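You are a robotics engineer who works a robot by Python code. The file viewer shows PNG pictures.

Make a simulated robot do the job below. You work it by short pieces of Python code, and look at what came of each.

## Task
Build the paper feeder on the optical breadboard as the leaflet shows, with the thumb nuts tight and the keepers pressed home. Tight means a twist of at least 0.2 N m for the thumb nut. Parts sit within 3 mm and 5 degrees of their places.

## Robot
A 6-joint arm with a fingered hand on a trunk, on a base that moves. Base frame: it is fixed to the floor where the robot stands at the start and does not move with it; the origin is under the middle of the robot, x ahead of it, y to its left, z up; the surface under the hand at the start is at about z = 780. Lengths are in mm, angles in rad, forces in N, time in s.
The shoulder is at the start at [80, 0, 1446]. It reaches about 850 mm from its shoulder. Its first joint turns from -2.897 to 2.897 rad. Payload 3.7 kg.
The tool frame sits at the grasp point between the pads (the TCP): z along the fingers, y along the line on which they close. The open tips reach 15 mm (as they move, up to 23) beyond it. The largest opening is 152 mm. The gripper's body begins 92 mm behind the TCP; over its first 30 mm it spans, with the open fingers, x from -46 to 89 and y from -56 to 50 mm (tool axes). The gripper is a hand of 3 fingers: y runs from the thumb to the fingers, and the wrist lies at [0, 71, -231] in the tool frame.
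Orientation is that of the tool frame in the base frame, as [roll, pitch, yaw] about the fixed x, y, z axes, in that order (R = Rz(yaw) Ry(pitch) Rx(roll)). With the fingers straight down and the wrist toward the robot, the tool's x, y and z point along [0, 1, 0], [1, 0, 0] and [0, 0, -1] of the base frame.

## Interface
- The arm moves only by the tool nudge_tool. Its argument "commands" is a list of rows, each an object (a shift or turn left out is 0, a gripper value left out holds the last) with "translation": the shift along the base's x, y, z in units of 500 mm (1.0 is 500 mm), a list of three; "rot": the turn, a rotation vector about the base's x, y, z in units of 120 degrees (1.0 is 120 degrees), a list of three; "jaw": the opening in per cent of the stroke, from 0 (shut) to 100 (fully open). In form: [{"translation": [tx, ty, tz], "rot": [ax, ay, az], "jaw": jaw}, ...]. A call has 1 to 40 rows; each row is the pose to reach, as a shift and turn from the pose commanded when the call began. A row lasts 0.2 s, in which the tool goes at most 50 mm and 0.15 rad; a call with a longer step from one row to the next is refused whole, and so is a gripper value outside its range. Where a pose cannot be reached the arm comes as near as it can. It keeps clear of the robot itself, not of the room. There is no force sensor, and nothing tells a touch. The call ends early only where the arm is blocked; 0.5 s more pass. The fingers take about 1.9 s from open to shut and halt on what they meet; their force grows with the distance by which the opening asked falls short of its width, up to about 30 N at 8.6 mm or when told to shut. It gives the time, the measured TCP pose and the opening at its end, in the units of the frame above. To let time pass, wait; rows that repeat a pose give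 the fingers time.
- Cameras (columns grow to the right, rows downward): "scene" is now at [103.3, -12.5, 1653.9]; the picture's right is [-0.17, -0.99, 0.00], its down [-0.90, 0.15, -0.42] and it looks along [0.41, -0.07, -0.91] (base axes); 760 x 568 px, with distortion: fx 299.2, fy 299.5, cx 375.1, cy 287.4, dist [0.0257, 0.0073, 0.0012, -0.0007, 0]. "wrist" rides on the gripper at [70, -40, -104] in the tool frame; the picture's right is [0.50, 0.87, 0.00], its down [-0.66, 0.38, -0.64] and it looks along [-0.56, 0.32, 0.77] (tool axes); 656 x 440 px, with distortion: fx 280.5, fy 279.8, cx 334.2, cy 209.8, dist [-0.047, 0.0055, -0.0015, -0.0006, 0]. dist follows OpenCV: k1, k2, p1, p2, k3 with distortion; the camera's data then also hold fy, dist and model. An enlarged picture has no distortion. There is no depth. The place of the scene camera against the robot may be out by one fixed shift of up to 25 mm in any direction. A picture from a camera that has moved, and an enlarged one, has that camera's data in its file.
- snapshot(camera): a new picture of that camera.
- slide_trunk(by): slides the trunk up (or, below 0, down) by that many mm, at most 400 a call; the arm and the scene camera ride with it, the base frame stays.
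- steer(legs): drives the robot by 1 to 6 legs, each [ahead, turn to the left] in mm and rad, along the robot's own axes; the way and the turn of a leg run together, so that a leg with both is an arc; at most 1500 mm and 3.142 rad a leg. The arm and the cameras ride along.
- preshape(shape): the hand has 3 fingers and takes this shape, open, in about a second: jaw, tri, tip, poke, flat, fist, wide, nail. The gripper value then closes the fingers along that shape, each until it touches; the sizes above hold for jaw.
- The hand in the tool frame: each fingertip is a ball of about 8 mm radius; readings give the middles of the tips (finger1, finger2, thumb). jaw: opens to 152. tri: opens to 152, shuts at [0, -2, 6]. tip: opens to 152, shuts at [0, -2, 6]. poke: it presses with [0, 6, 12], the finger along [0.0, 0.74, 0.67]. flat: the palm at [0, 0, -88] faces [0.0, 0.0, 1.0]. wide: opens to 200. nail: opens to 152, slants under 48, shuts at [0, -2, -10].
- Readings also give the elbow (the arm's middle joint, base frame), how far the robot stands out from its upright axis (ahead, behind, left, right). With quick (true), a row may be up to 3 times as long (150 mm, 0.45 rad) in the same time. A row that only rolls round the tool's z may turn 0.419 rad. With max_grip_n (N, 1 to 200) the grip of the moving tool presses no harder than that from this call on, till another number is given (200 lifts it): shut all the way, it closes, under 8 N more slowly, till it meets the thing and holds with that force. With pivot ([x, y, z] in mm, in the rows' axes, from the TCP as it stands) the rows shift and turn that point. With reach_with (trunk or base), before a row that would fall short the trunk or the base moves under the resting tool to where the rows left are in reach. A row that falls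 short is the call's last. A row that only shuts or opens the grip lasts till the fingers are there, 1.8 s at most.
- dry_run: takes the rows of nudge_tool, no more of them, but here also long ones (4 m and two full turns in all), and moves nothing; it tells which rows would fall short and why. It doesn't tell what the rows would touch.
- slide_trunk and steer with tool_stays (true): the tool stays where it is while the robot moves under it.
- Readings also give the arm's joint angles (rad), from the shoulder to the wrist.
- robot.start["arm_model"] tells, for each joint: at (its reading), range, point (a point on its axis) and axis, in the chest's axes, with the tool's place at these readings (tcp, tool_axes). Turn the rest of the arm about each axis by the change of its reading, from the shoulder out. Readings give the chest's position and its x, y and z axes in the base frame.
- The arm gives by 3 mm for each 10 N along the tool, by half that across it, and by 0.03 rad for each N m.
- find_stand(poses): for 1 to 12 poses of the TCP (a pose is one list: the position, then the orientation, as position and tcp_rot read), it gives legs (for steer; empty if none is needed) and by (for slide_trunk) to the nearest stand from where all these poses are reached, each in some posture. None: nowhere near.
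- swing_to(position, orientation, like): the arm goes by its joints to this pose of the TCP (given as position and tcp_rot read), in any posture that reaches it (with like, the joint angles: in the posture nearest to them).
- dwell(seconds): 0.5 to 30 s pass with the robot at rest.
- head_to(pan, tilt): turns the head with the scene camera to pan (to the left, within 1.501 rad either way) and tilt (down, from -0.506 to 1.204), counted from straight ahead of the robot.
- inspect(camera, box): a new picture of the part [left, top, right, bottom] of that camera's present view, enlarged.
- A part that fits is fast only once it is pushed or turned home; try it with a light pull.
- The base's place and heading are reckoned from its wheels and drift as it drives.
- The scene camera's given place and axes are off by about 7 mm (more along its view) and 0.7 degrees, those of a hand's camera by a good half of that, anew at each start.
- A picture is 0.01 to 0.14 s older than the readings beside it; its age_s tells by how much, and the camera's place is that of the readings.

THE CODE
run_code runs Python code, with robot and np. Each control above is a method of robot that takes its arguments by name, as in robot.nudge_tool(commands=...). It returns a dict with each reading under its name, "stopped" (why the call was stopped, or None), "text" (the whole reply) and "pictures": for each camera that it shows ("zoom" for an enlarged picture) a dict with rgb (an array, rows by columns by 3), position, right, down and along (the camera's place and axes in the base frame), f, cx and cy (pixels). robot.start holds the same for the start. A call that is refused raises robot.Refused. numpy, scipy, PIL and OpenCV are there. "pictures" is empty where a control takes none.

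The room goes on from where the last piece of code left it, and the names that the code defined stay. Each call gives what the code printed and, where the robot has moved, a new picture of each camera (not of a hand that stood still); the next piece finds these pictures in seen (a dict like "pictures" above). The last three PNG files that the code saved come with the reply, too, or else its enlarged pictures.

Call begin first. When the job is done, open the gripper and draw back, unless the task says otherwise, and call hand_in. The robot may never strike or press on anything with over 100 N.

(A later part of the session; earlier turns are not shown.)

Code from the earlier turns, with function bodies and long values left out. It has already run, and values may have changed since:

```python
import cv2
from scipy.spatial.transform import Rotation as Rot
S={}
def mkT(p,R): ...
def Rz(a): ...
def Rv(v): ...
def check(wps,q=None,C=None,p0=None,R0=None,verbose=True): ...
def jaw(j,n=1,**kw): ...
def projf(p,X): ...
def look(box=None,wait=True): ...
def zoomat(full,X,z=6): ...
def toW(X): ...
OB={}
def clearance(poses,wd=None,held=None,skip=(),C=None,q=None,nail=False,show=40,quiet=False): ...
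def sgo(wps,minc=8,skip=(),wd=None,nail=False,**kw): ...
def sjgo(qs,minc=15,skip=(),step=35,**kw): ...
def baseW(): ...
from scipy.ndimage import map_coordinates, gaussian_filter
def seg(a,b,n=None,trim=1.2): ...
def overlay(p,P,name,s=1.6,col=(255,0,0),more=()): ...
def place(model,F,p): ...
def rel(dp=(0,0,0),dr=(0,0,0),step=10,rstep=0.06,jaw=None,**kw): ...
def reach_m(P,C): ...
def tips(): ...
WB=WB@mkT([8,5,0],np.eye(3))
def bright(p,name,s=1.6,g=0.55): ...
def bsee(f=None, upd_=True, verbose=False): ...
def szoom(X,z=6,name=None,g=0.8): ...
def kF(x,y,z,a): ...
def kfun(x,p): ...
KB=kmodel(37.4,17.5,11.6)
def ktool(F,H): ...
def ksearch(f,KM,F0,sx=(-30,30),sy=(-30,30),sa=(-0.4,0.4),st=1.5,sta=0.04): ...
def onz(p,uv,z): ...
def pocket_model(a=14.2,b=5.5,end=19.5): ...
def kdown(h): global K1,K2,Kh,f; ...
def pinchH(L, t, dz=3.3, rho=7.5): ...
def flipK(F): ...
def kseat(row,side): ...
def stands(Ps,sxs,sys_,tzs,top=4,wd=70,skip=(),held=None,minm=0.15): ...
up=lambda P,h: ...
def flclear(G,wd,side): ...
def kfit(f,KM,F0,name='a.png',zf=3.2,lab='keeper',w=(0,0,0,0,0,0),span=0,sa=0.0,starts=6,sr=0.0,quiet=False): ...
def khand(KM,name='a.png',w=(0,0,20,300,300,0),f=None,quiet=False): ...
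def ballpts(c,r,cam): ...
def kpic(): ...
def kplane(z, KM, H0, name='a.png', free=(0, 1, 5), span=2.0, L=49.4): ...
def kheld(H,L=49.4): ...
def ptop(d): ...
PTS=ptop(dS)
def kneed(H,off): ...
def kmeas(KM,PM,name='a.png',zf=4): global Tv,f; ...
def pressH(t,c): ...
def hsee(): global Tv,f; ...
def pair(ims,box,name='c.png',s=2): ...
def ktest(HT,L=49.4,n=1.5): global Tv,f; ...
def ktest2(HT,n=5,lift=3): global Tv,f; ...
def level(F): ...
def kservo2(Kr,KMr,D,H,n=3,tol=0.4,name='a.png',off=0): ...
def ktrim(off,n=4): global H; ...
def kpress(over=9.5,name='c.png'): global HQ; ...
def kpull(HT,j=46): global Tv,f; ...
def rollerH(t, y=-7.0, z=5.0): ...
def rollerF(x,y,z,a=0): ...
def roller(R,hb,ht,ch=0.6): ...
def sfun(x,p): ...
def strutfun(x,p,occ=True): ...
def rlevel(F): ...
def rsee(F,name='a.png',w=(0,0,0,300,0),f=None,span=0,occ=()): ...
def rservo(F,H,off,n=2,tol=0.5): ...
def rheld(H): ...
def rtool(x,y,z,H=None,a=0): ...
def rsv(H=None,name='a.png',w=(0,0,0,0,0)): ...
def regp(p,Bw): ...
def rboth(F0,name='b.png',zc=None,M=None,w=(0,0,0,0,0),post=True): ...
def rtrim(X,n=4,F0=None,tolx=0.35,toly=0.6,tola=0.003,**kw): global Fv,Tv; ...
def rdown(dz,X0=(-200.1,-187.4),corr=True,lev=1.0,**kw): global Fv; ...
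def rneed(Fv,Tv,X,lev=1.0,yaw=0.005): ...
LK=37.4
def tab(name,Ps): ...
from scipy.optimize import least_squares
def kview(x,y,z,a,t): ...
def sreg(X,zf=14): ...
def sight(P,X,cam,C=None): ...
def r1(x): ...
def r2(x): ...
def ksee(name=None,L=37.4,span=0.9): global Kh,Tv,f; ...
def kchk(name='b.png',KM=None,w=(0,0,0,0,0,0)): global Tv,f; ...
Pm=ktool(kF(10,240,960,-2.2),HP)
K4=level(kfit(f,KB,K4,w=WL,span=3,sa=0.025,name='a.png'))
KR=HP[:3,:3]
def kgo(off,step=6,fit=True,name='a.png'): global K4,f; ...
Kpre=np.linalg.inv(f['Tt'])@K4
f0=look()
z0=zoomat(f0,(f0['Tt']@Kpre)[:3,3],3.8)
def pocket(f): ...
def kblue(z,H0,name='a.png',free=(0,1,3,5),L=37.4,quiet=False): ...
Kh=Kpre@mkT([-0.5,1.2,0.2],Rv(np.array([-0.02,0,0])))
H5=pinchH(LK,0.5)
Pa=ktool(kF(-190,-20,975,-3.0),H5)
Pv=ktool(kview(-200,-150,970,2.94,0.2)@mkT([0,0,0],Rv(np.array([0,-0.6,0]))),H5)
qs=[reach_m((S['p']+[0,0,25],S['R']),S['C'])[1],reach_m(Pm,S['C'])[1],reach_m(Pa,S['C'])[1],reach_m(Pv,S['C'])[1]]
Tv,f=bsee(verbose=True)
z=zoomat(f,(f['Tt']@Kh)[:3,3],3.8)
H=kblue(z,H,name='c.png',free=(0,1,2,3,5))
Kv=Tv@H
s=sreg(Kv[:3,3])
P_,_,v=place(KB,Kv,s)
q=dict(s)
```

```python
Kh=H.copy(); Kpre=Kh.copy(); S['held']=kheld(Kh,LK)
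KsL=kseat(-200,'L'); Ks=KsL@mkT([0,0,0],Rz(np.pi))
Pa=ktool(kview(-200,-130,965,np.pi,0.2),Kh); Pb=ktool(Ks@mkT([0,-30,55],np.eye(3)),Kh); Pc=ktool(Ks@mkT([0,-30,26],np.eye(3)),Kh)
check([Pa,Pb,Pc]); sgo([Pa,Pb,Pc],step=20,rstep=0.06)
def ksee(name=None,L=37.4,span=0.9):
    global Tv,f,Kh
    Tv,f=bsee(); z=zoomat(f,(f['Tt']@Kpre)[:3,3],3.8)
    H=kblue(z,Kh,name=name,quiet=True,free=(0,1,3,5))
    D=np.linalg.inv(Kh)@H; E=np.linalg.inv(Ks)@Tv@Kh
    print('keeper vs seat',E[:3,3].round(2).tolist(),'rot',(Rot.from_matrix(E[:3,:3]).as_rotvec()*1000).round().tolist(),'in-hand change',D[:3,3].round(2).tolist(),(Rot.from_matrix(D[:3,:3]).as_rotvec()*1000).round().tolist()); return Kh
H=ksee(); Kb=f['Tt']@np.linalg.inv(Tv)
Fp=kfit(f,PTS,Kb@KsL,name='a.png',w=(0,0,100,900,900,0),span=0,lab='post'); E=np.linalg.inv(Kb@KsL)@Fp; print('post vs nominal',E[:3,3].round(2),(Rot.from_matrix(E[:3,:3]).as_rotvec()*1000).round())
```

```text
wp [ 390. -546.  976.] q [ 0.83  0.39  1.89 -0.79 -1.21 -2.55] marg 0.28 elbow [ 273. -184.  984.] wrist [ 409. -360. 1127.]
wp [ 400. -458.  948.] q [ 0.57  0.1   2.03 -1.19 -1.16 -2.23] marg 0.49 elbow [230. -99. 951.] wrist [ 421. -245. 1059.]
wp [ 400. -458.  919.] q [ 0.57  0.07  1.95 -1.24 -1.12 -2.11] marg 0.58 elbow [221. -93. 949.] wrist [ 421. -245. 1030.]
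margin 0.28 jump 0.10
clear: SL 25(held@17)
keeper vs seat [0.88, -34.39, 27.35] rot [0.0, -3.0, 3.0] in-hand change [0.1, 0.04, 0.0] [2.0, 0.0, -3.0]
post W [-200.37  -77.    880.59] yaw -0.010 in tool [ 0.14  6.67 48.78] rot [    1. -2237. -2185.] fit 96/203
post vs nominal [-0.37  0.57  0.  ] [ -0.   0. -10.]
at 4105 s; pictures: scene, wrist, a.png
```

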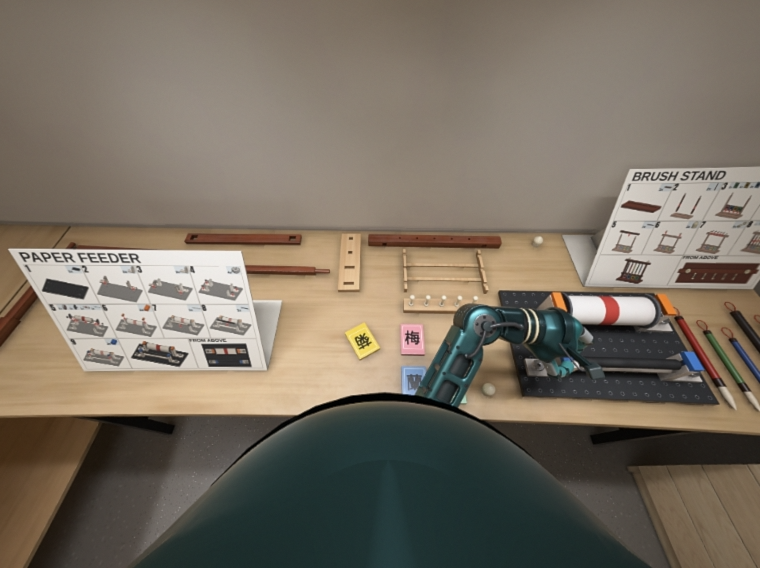

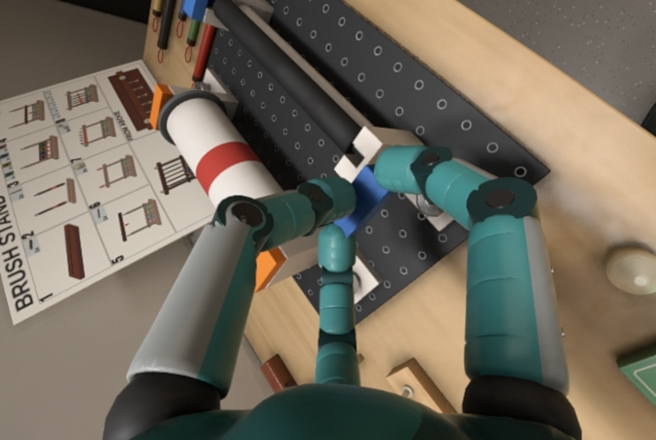

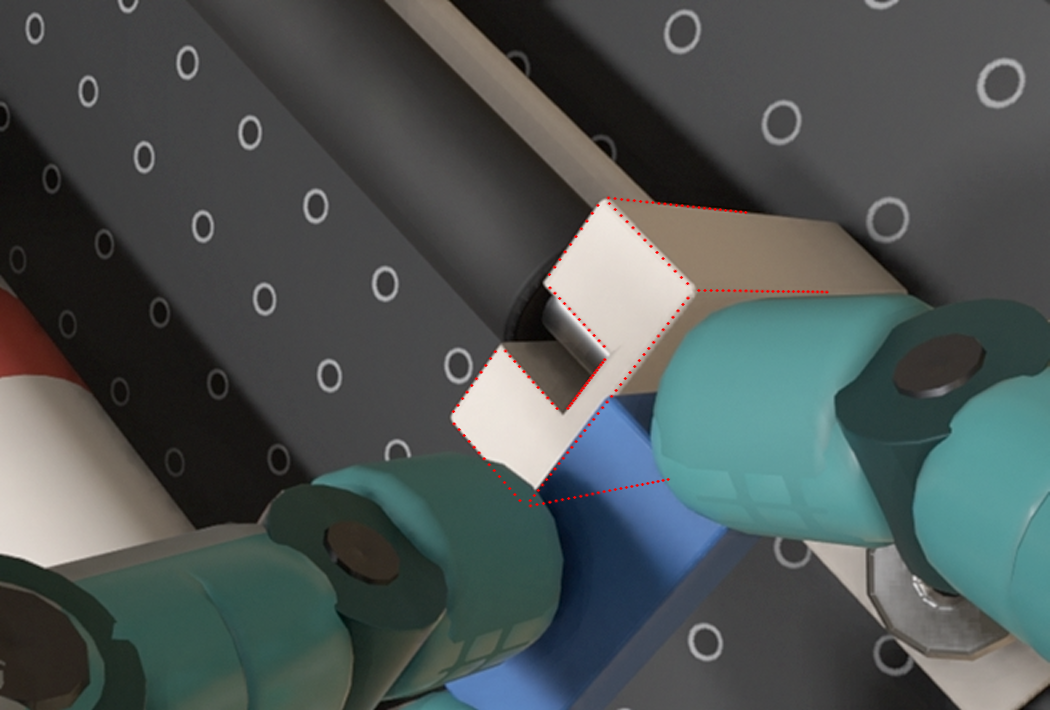

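```python
KsL=KsL@mkT([-0.4,0.3,0],Rz(-0.01)); Ks=KsL@mkT([0,0,0],Rz(np.pi))
dp,dr=kneed(Kh,[0,1.2,21]); rel(dp,dr,step=8); H=ksee()
dp,dr=kneed(Kh,[0,1.2,12]); rel(dp,dr,step=3); H=ksee()
ktrim([0,1.2,10.2]); H=ksee(name='a.png')
s=sreg(Ks[:3,3]); Kv=Tv@Kh; P_,_,v=place(KB,Kv,s); q=dict(s); q['rgb']=(255*(s['rgb']/255.)**0.6).astype(np.uint8); overlay(q,P_[v],'b.png')
```

```text
keeper vs seat [0.25, 1.6, 20.62] rot [-0.0, -5.0, 4.0] in-hand change [0.04, 0.21, 0.0] [-16.0, -0.0, -5.0]
keeper vs seat [0.01, 0.95, 11.89] rot [-0.0, 4.0, -5.0] in-hand change [0.05, 0.2, 0.0] [-17.0, 0.0, -4.0]
keeper vs seat [0.42, 1.13, 10.13] rot [-1.0, 4.0, -5.0] in-hand change [0.05, 0.25, 0.0] [-23.0, 0.0, -5.0]
keeper vs seat [0.39, 2.19, 10.02] rot [-1.0, 4.0, -5.0] in-hand change [-0.0, 0.26, -0.0] [-26.0, 0.0, -5.0]
keeper vs seat [0.49, 1.24, 9.83] rot [-1.0, 4.0, -5.0] in-hand change [0.01, 0.24, 0.0] [-22.0, 0.0, -6.0]
keeper vs seat [0.39, 1.33, 10.75] rot [-0.0, 4.0, -5.0] in-hand change [-0.0, 0.27, 0.0] [-25.0, 0.0, -6.0]
keeper vs seat [0.43, 1.3, 10.7] rot [-0.0, 4.0, -5.0] in-hand change [0.04, 0.21, -0.0] [-20.0, 0.0, -4.0]
at 4125 s; pictures: scene, wrist, a.png, b.png
```

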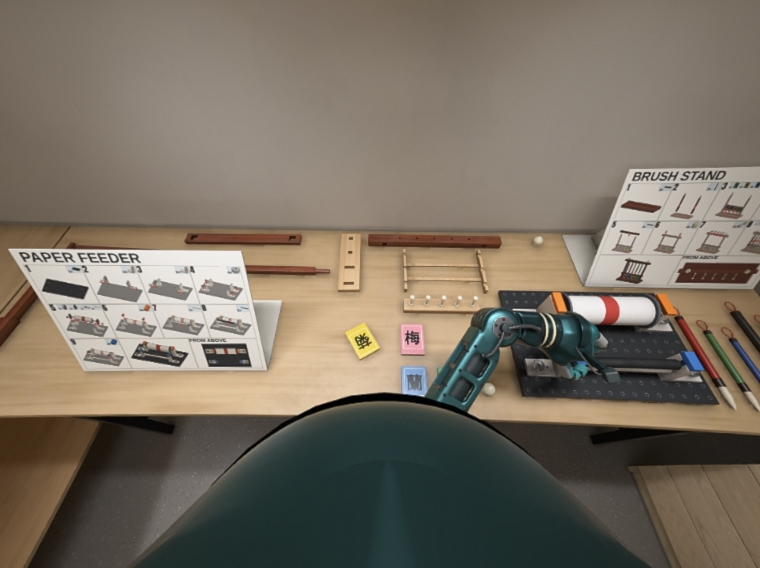

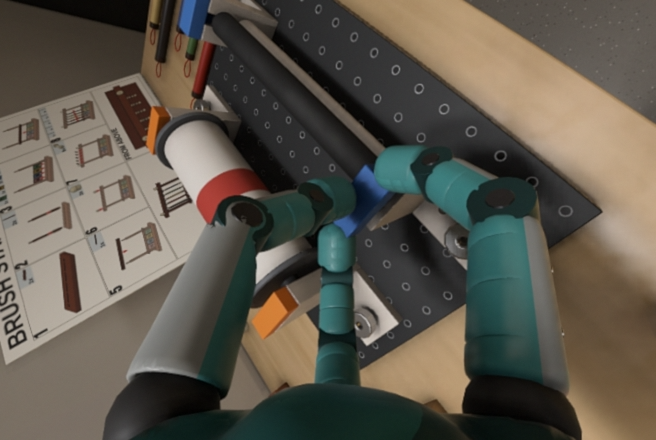

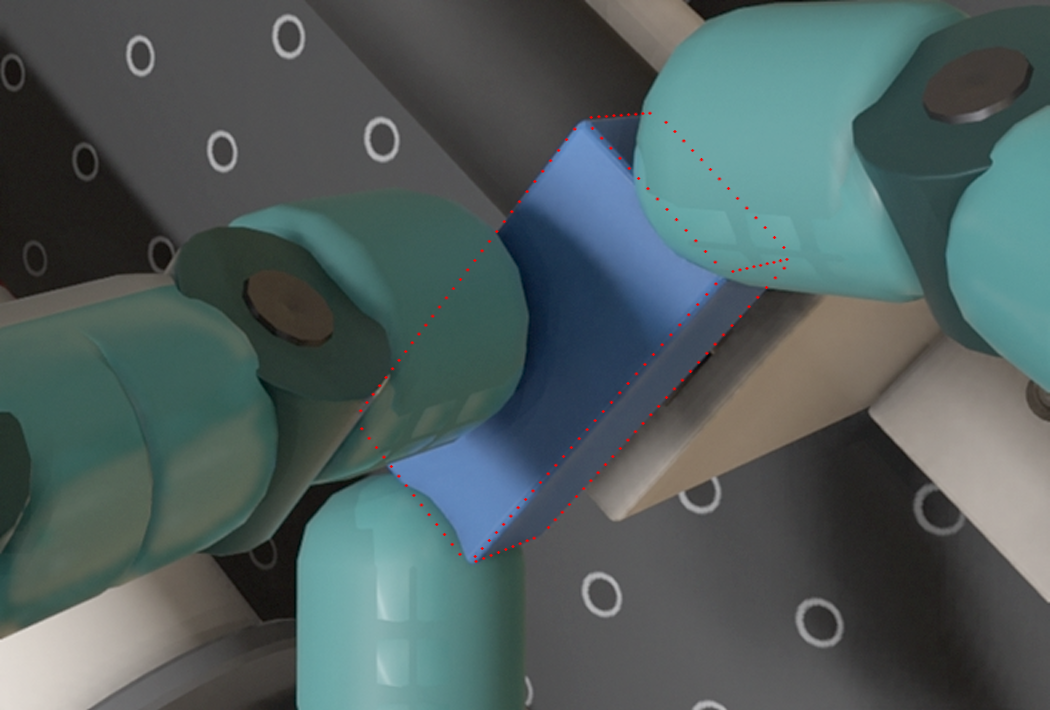

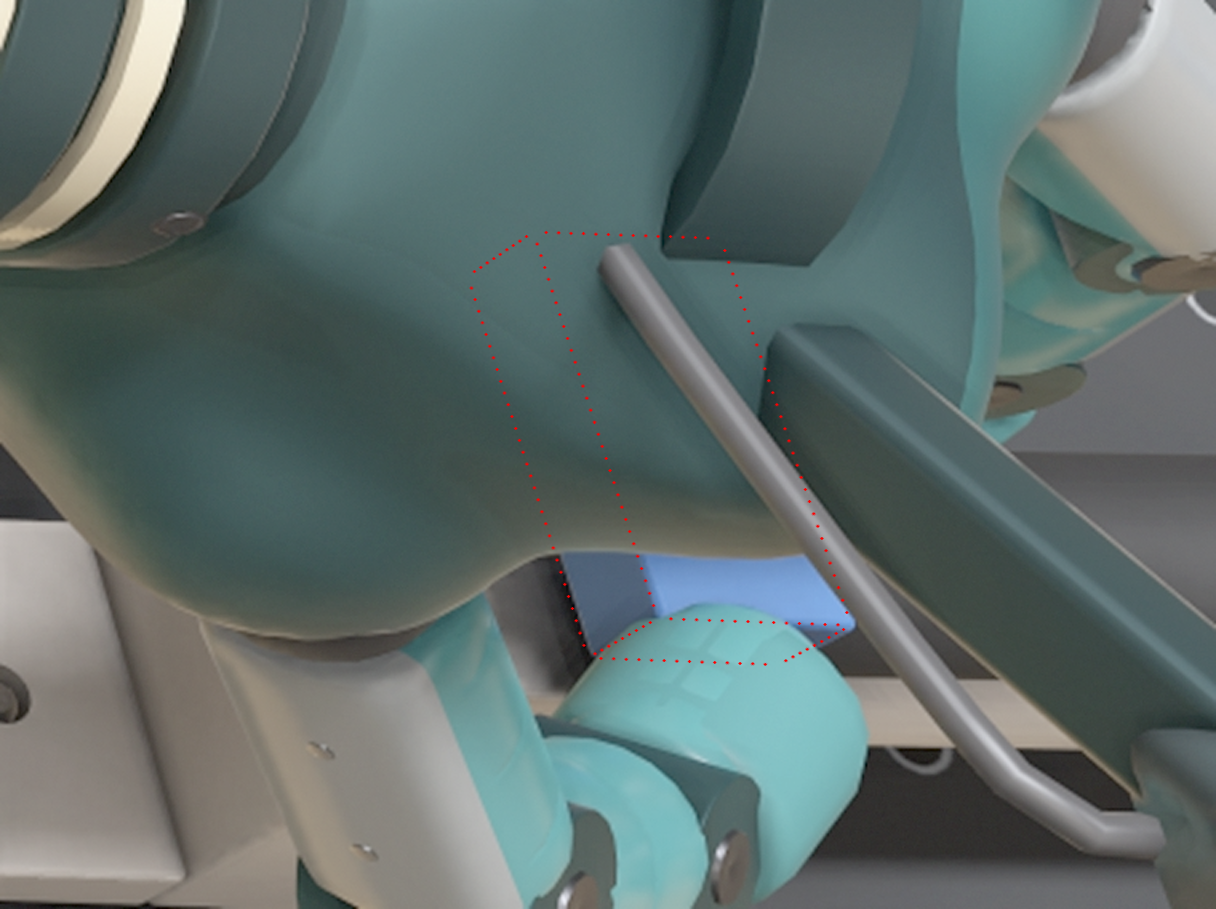

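```python
dp,dr=kneed(Kh,[-0.1,1.2,9.0]); rel(dp,step=1); H=ksee()
E=np.linalg.inv(Ks)@Tv@Kh
if abs(E[0,3])<0.5 and E[1,3]>0.2:
    dp,dr=kneed(Kh,[0,1.0,5.0]); rel(dp,step=1); H=ksee(name='a.png'); tips()
```

```text
keeper vs seat [-0.63, 1.36, 9.66] rot [-0.0, 4.0, -5.0] in-hand change [0.04, 0.27, -0.0] [-25.0, 0.0, -6.0]
at 4129 s; pictures: scene, wrist, 5166_zoom.png
```

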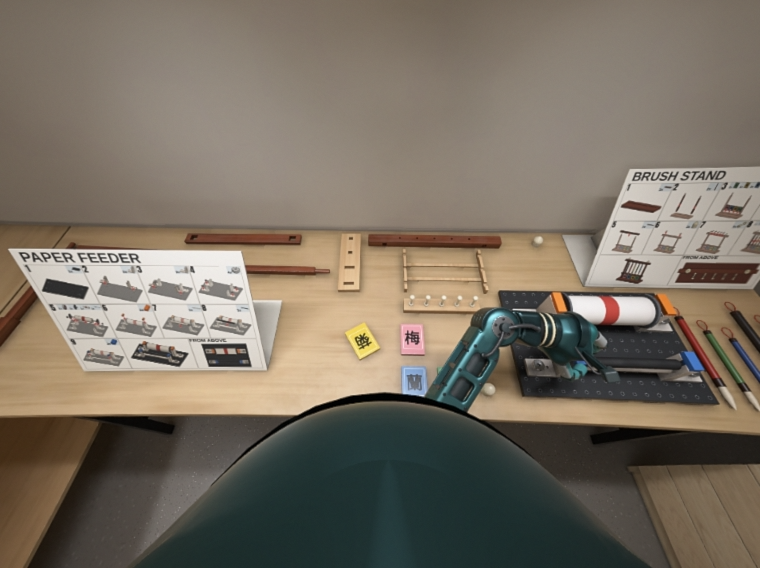

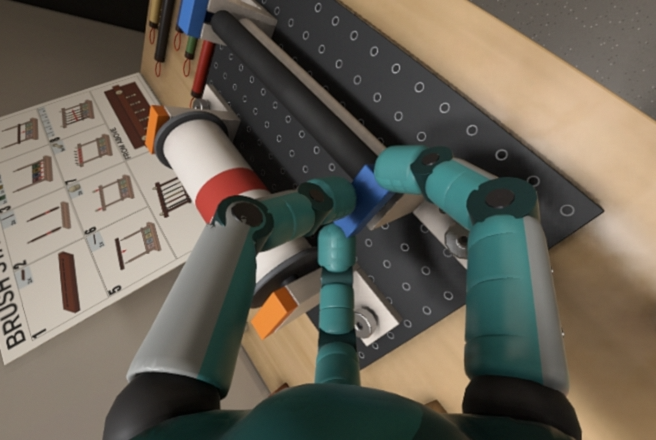

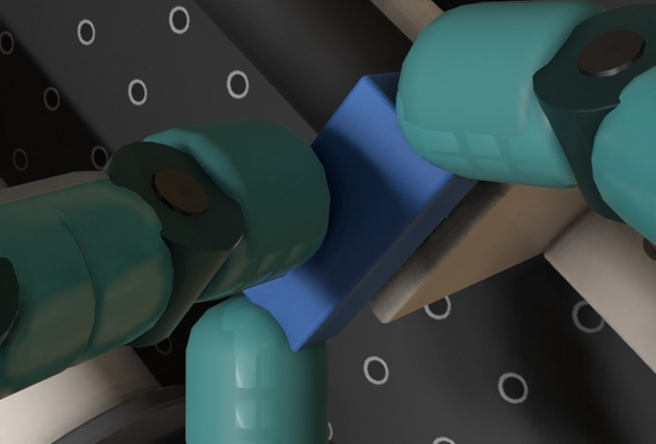

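```python
for i in range(5):
    E=np.linalg.inv(Ks)@Tv@Kh
    if -0.3<E[0,3]<0.45 and E[1,3]>0.3 and E[2,3]<10.2: break
    dp,dr=kneed(Kh,[0.1,1.2,9.0]); rel(dp*0.8,step=1); H=ksee()
E=np.linalg.inv(Ks)@Tv@Kh
if -0.3<E[0,3]<0.45 and E[1,3]>0.3:
    rel([0,0,-(E[2,3]-5.5)],step=1); H=ksee(name='a.png'); tips()
```

```text
keeper vs seat [-0.62, 1.38, 8.49] rot [-1.0, 3.0, -5.0] in-hand change [0.02, 0.24, 0.0] [-23.0, -0.0, -5.0]
keeper vs seat [-0.61, 1.41, 8.51] rot [-1.0, 4.0, -5.0] in-hand change [-0.0, 0.25, 0.0] [-23.0, -0.0, -5.0]
keeper vs seat [0.88, 1.59, 8.99] rot [-1.0, 3.0, -5.0] in-hand change [0.07, 0.23, -0.0] [-22.0, -0.0, -5.0]
keeper vs seat [0.89, 1.6, 9.0] rot [-1.0, 4.0, -5.0] in-hand change [0.03, 0.19, -0.0] [-18.0, -0.0, -3.0]
keeper vs seat [-0.09, 0.64, 9.9] rot [-0.0, 4.0, -5.0] in-hand change [0.08, 0.23, 0.0] [-21.0, -0.0, -5.0]
keeper vs seat [-1.8, -0.17, 7.12] rot [3.0, 6.0, -5.0] in-hand change [-0.03, 0.58, -0.0] [-24.0, 0.0, -6.0]
18.9 [[24.8, 14.7, 4.9], [-24.2, 14.3, 5.8], [-0.3, 1.5, 2.1]]
at 4143 s; pictures: scene, wrist, a.png
```

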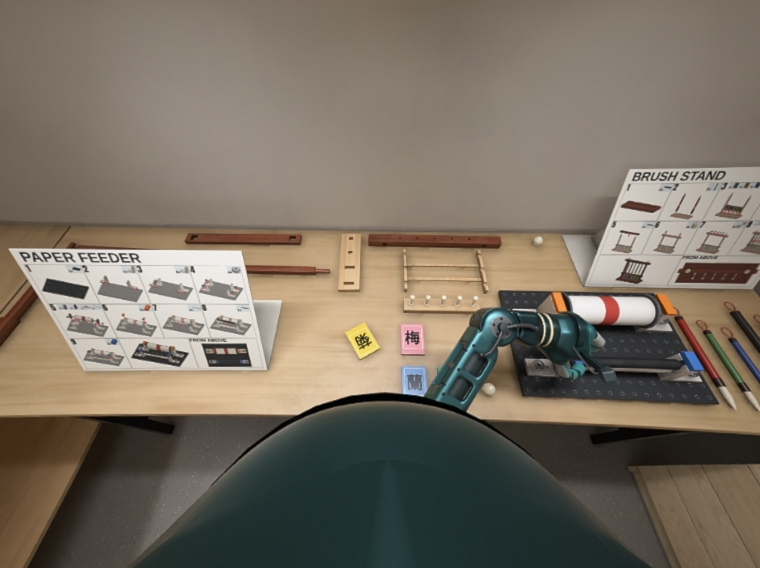

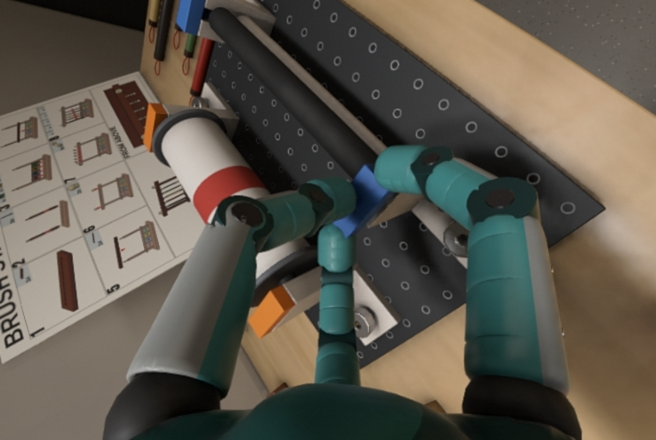

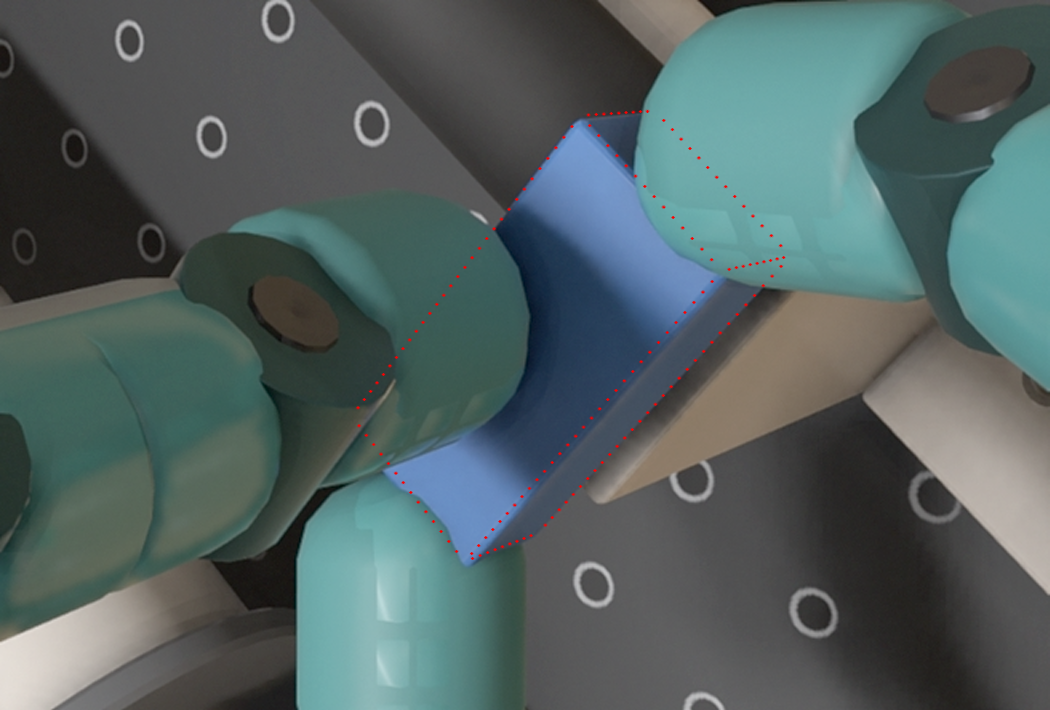

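```python
rel(Ks[:3,:3]@[0.3,0.3,0.9],step=0.5); H=ksee()
rel(Ks[:3,:3]@[1.4,0.6,0],step=0.4); H=ksee(name='a.png'); tips()
```

```text
keeper vs seat [-1.8, -0.17, 7.11] rot [3.0, 6.0, -5.0] in-hand change [-0.04, 0.58, 0.0] [-23.0, 0.0, -6.0]
keeper vs seat [-1.25, 0.78, 7.2] rot [1.0, 8.0, -4.0] in-hand change [-0.18, 0.39, 0.0] [-36.0, 0.0, -5.0]
19.1 [[25.3, 13.8, 5.1], [-24.2, 14.3, 5.8], [-0.3, 1.5, 2.1]]
at 4148 s; pictures: scene, wrist, a.png
```

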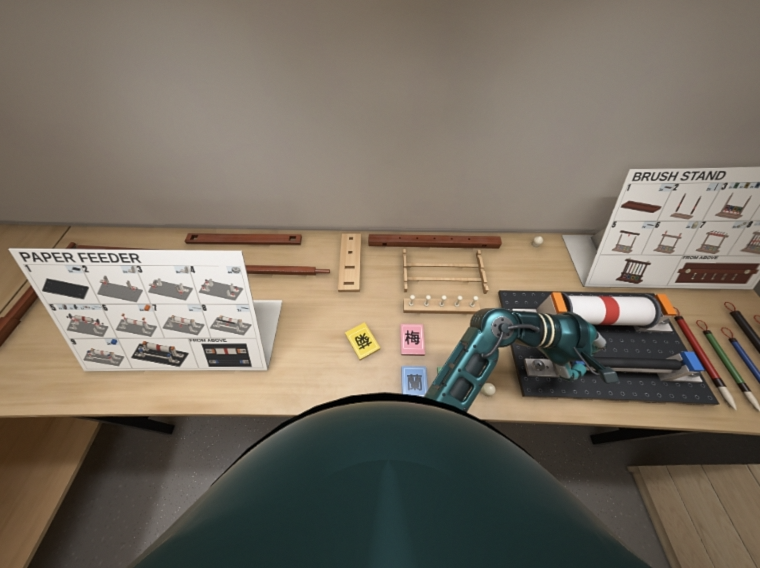

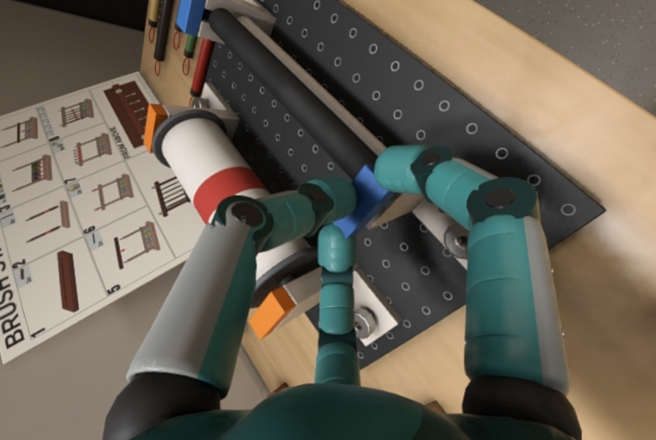

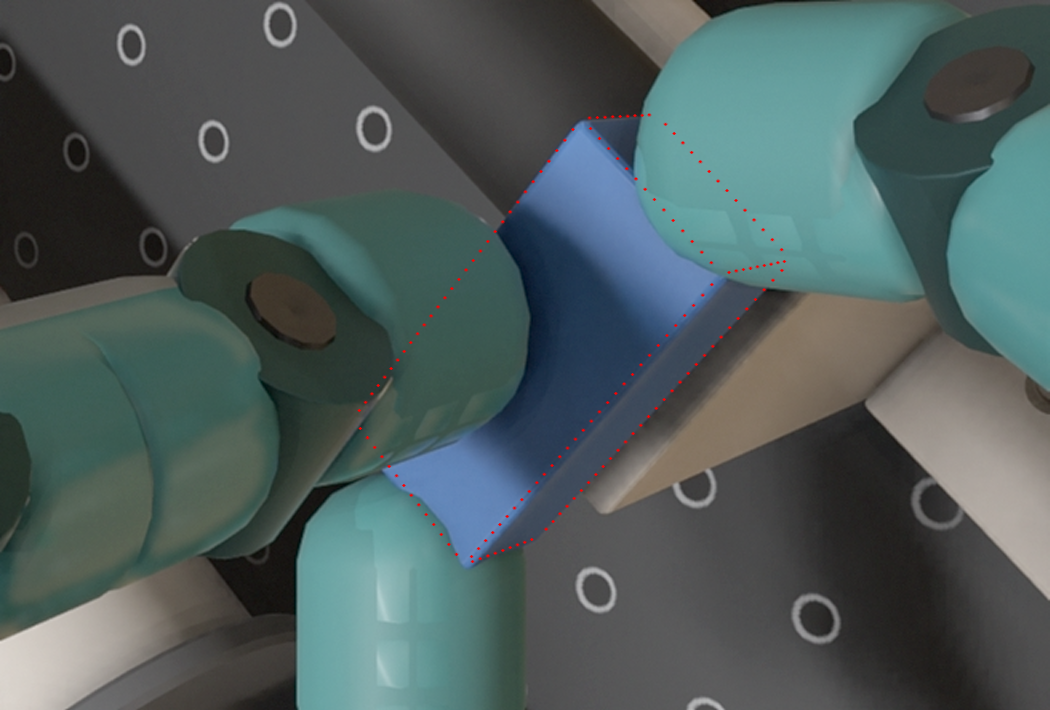

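```python
rel(Ks[:3,:3]@[1.0,0,0.4],step=0.4); H=ksee(name='a.png')
E=np.linalg.inv(Ks)@Tv@Kh
if E[0,3]<-0.5:
    rel(Ks[:3,:3]@[0.8,0,0.2],step=0.4); H=ksee(name='a.png')
tips()
```

```text
keeper vs seat [0.76, 0.71, 6.15] rot [-1.0, 5.0, -5.0] in-hand change [-0.11, 0.15, -0.0] [-25.0, 0.0, 1.0]
18.7 [[25.3, 13.8, 5.1], [-24.4, 14.4, 4.7], [-0.3, 1.5, 2.1]]
at 4154 s; pictures: scene, wrist, a.png
```

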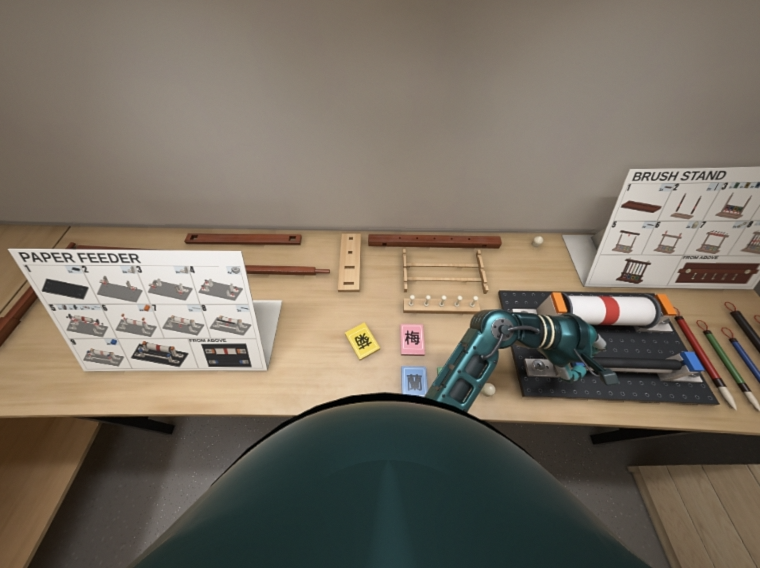

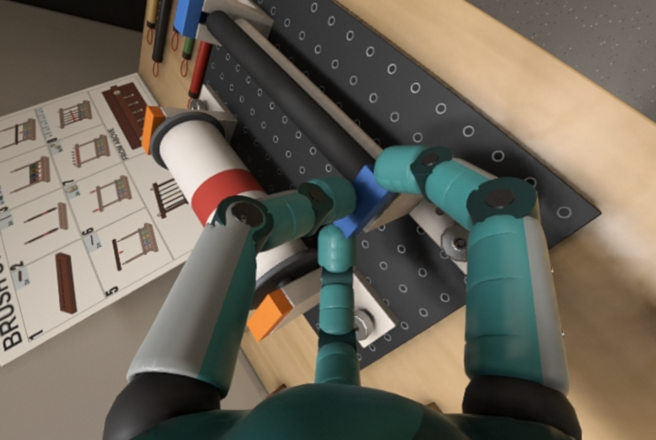

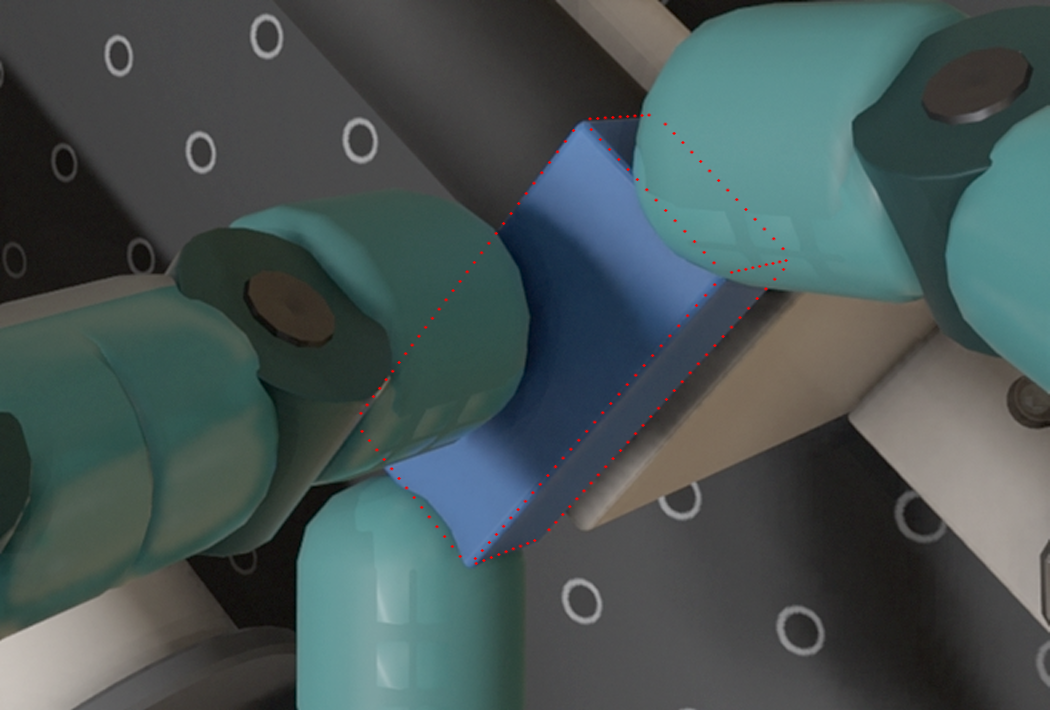

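```python
rel(Ks[:3,:3]@[-0.2,0,-3.0],step=0.8); H=ksee(name='a.png')
E=np.linalg.inv(Ks)@Tv@Kh
if E[2,3]<4.3 and abs(E[0,3])<1.2:
    dp,dr=kneed(Kh,[0,0.3,0.0]); rel(dp,step=0.8); H=ksee(name='b.png')
tips()
```

```text
keeper vs seat [0.87, 0.8, 3.18] rot [-0.0, 5.0, -5.0] in-hand change [-0.17, 0.21, 0.0] [-18.0, 0.0, 3.0]
keeper vs seat [1.0, -0.14, 0.39] rot [-0.0, 6.0, -5.0] in-hand change [-0.26, 0.28, 0.0] [-11.0, 0.0, 2.0]
18.7 [[25.3, 13.8, 5.1], [-24.4, 14.4, 4.7], [-0.3, 1.5, 2.1]]
at 4163 s; pictures: scene, wrist, a.png, b.png
```

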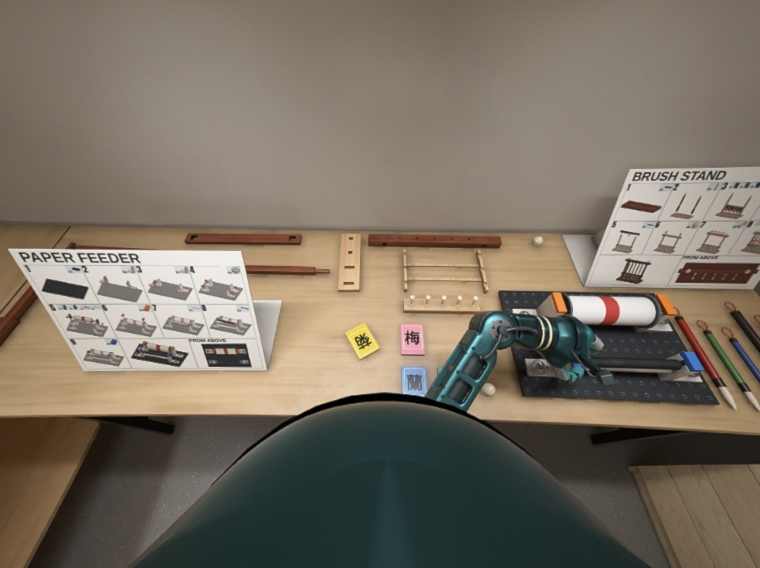

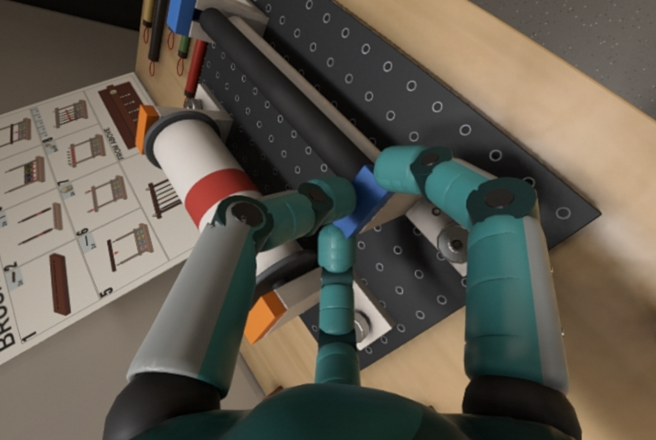

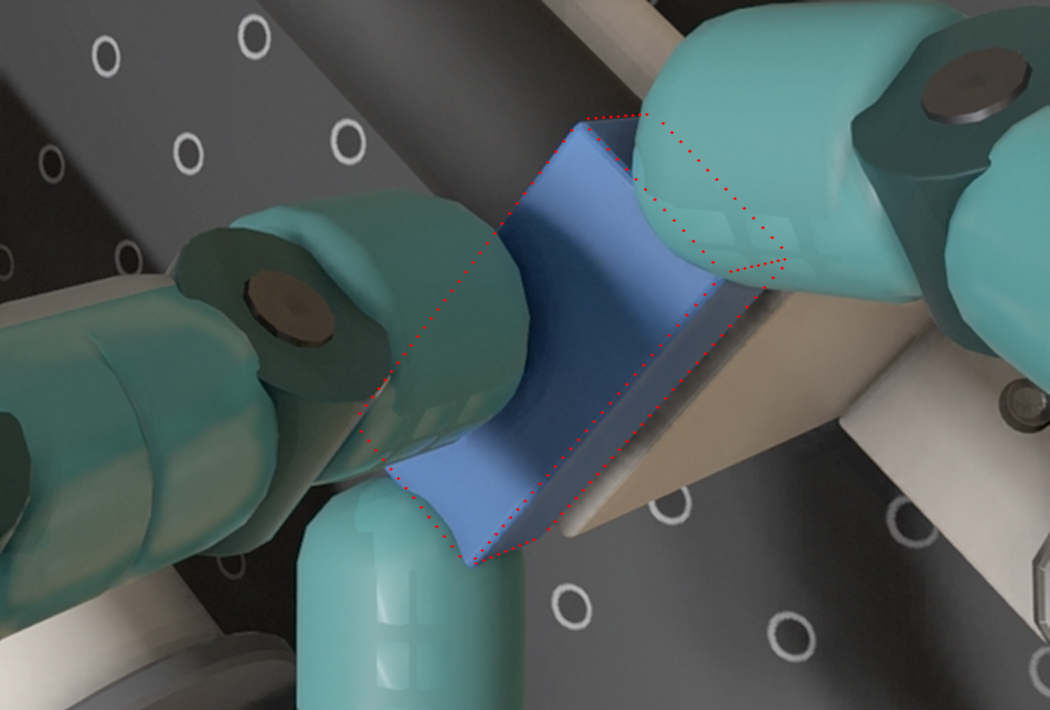

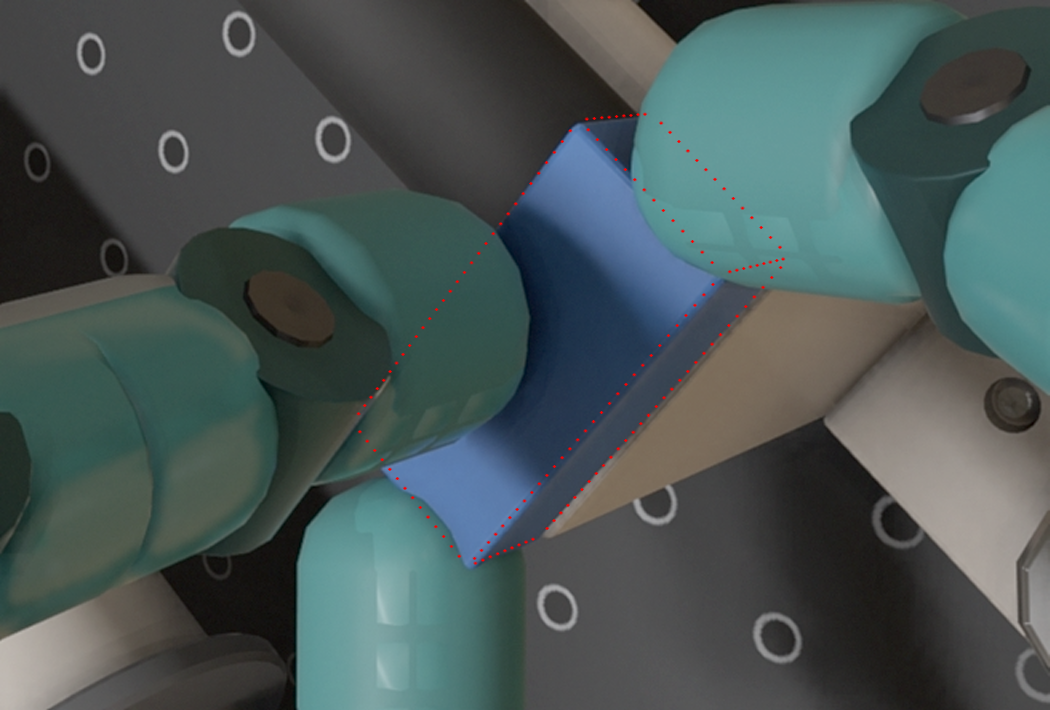

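```python
rel(Ks[:3,:3]@[-0.4,0,-0.5],step=0.5)
jaw(38,2,max_grip_n=20); tips(); S['held']=None
rel([0,0,8],step=2); rel(Ks[:3,:3]@[0,-14,16],step=6)
E=kchk('a.png')
OB['kSL']=('b',np.linalg.inv(WB)@Ks@mkT([0,0,-6],np.eye(3)),np.array([18.7,8.75,5.9]))
HQ=pressH(0.2,[0,2.6,6.2])@mkT([0,1.8,0],np.eye(3)); P=ktool(Ks,HQ)
b=baseW(); tab('press',[up(P,-10),P,up(P,25)]); print(reach_m(P,S['C'])); clearance([P],wd=0,skip=('kSL',))
HT=pinchH(LK,0.3,dz=3.5); P=ktool(Ks,HT); tab('pull',[P,up(P,25)]); clearance([P],wd=58,skip=('kSL',))
```

```text
58.1 [[32.1, 18.5, 6.7], [-32.5, 18.9, 5.8], [0.1, -36.9, 6.2]]
keeper vs seat [ 0.28 -0.89  0.65] [24. 16.  3.]
press 1230:0.31+ 1250:0.34+ 1270:0.38+ 1290:0.41+ 1310:0.45+ 1330:0.47+ 1350:0.45+ 1370:0.44+ 1390:0.43+ 1410:0.43+ 1430:0.43+ 1450:0.43+ 1470:0.43+
(np.float64(0.4491779732587853), array([ 0.85,  0.38,  0.  ,  1.82, -0.57, -1.48, -2.55]))
clear: SL 13(f10@0), black 19(th0@0), white 40(f20@0)
pull 1230:0.34+ 1250:0.38+ 1270:0.42+ 1290:0.46+ 1310:0.46+ 1330:0.44+ 1350:0.43+ 1370:0.42+ 1390:0.41+ 1410:0.41+ 1430:0.41+ 1450:0.41+ 1470:0.42+
clear: SL 7(f20@0), black 20(th0@0), white 33(f10@0)
at 4171 s; pictures: scene, wrist, a.png
```

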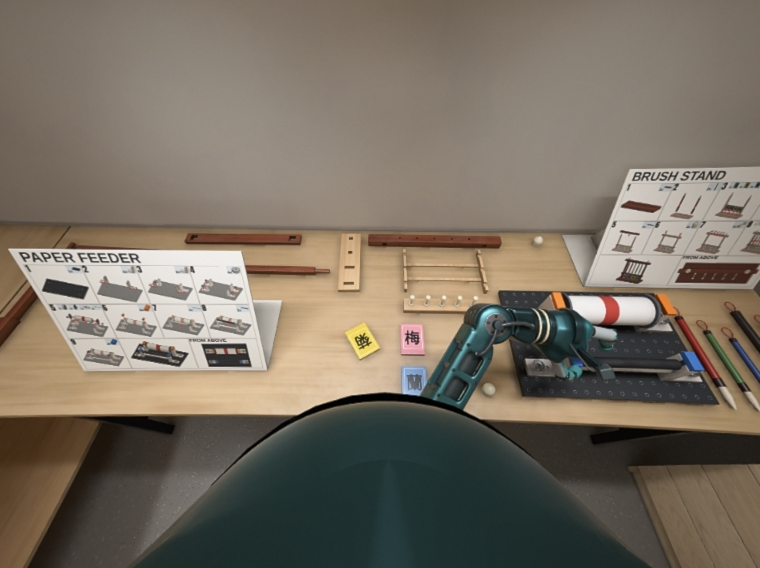

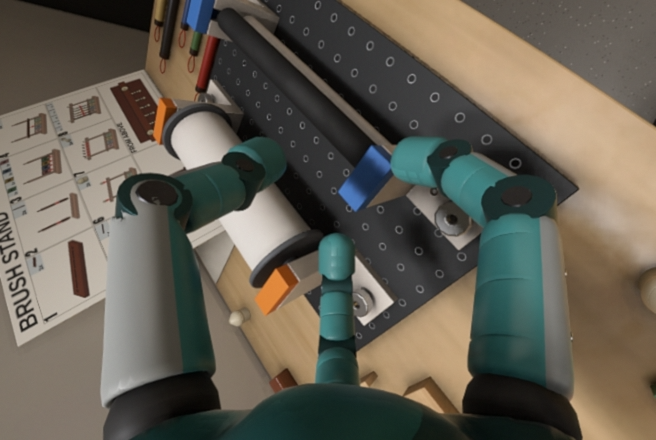

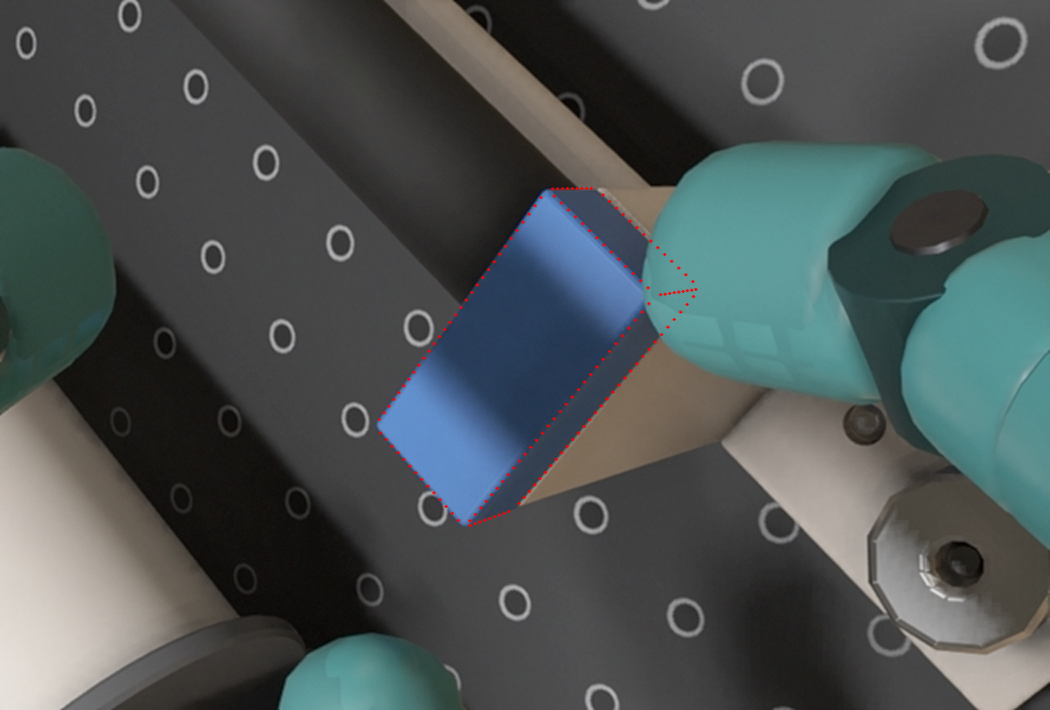

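```python
kpress(name='c.png')
jaw(38,1,max_grip_n=20); tips()
Tv,f=bsee(); dp,dr=kneed(HT,[0,-18,22]); rel(dp,dr,step=8)
E=kchk('a.png'); szoom(Ks[:3,3],14,'b.png')
```

```text
clear: kSL 26(f10@0), SL 38(f10@0)
0.4 [[5.7, 2.4, 7.4], [-6.0, 3.3, 5.2], [-0.1, -5.1, 6.4]]
tips vs seat [-0.76, -2.08, 36.87] rot [593.0, 5.0, -5.0] [[5.7, 2.4, 7.4], [-6.0, 3.3, 5.2], [-0.1, -5.1, 6.4]]
tips vs seat [0.25, 1.63, 21.52] rot [7.0, -3.0, -4.0] [[5.7, 2.4, 7.4], [-6.0, 3.3, 5.2], [-0.1, -5.1, 6.4]]
tips vs seat [0.04, -0.11, 7.38] rot [-7.0, 1.0, 1.0] [[5.7, 2.4, 7.4], [-6.0, 3.3, 5.2], [-0.1, -5.1, 6.4]]
tips vs seat [0.0, -0.43, 2.77] rot [1.0, 0.0, 1.0] [[5.7, 2.4, 7.4], [-6.0, 3.3, 5.2], [-0.1, -5.1, 6.4]]
tips vs seat [-1.02, -0.41, 2.61] rot [2.0, 1.0, 1.0] [[5.7, 2.4, 7.4], [-6.0, 3.3, 5.2], [-0.1, -5.1, 6.4]]
tips vs seat [0.86, -0.01, 0.68] rot [11.0, 5.0, 1.0] [[5.1, 3.6, 5.9], [-6.0, 3.3, 5.2], [-0.1, -5.1, 6.4]]
overtravel 10.2
tips vs seat [1.23, -0.26, 18.81] rot [1.0, 1.0, 1.0] [[5.1, 3.6, 5.9], [-6.0, 3.3, 5.2], [-0.1, -5.1, 6.4]]
55.9 [[31.3, 18.6, 7.0], [-31.7, 18.4, 6.6], [-0.2, -37.0, 5.9]]
keeper vs seat [ 0.96 -0.18  2.9 ] [ 3. 31.  5.]
at 4192 s; pictures: scene, wrist, c.png, a.png, b.png
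```

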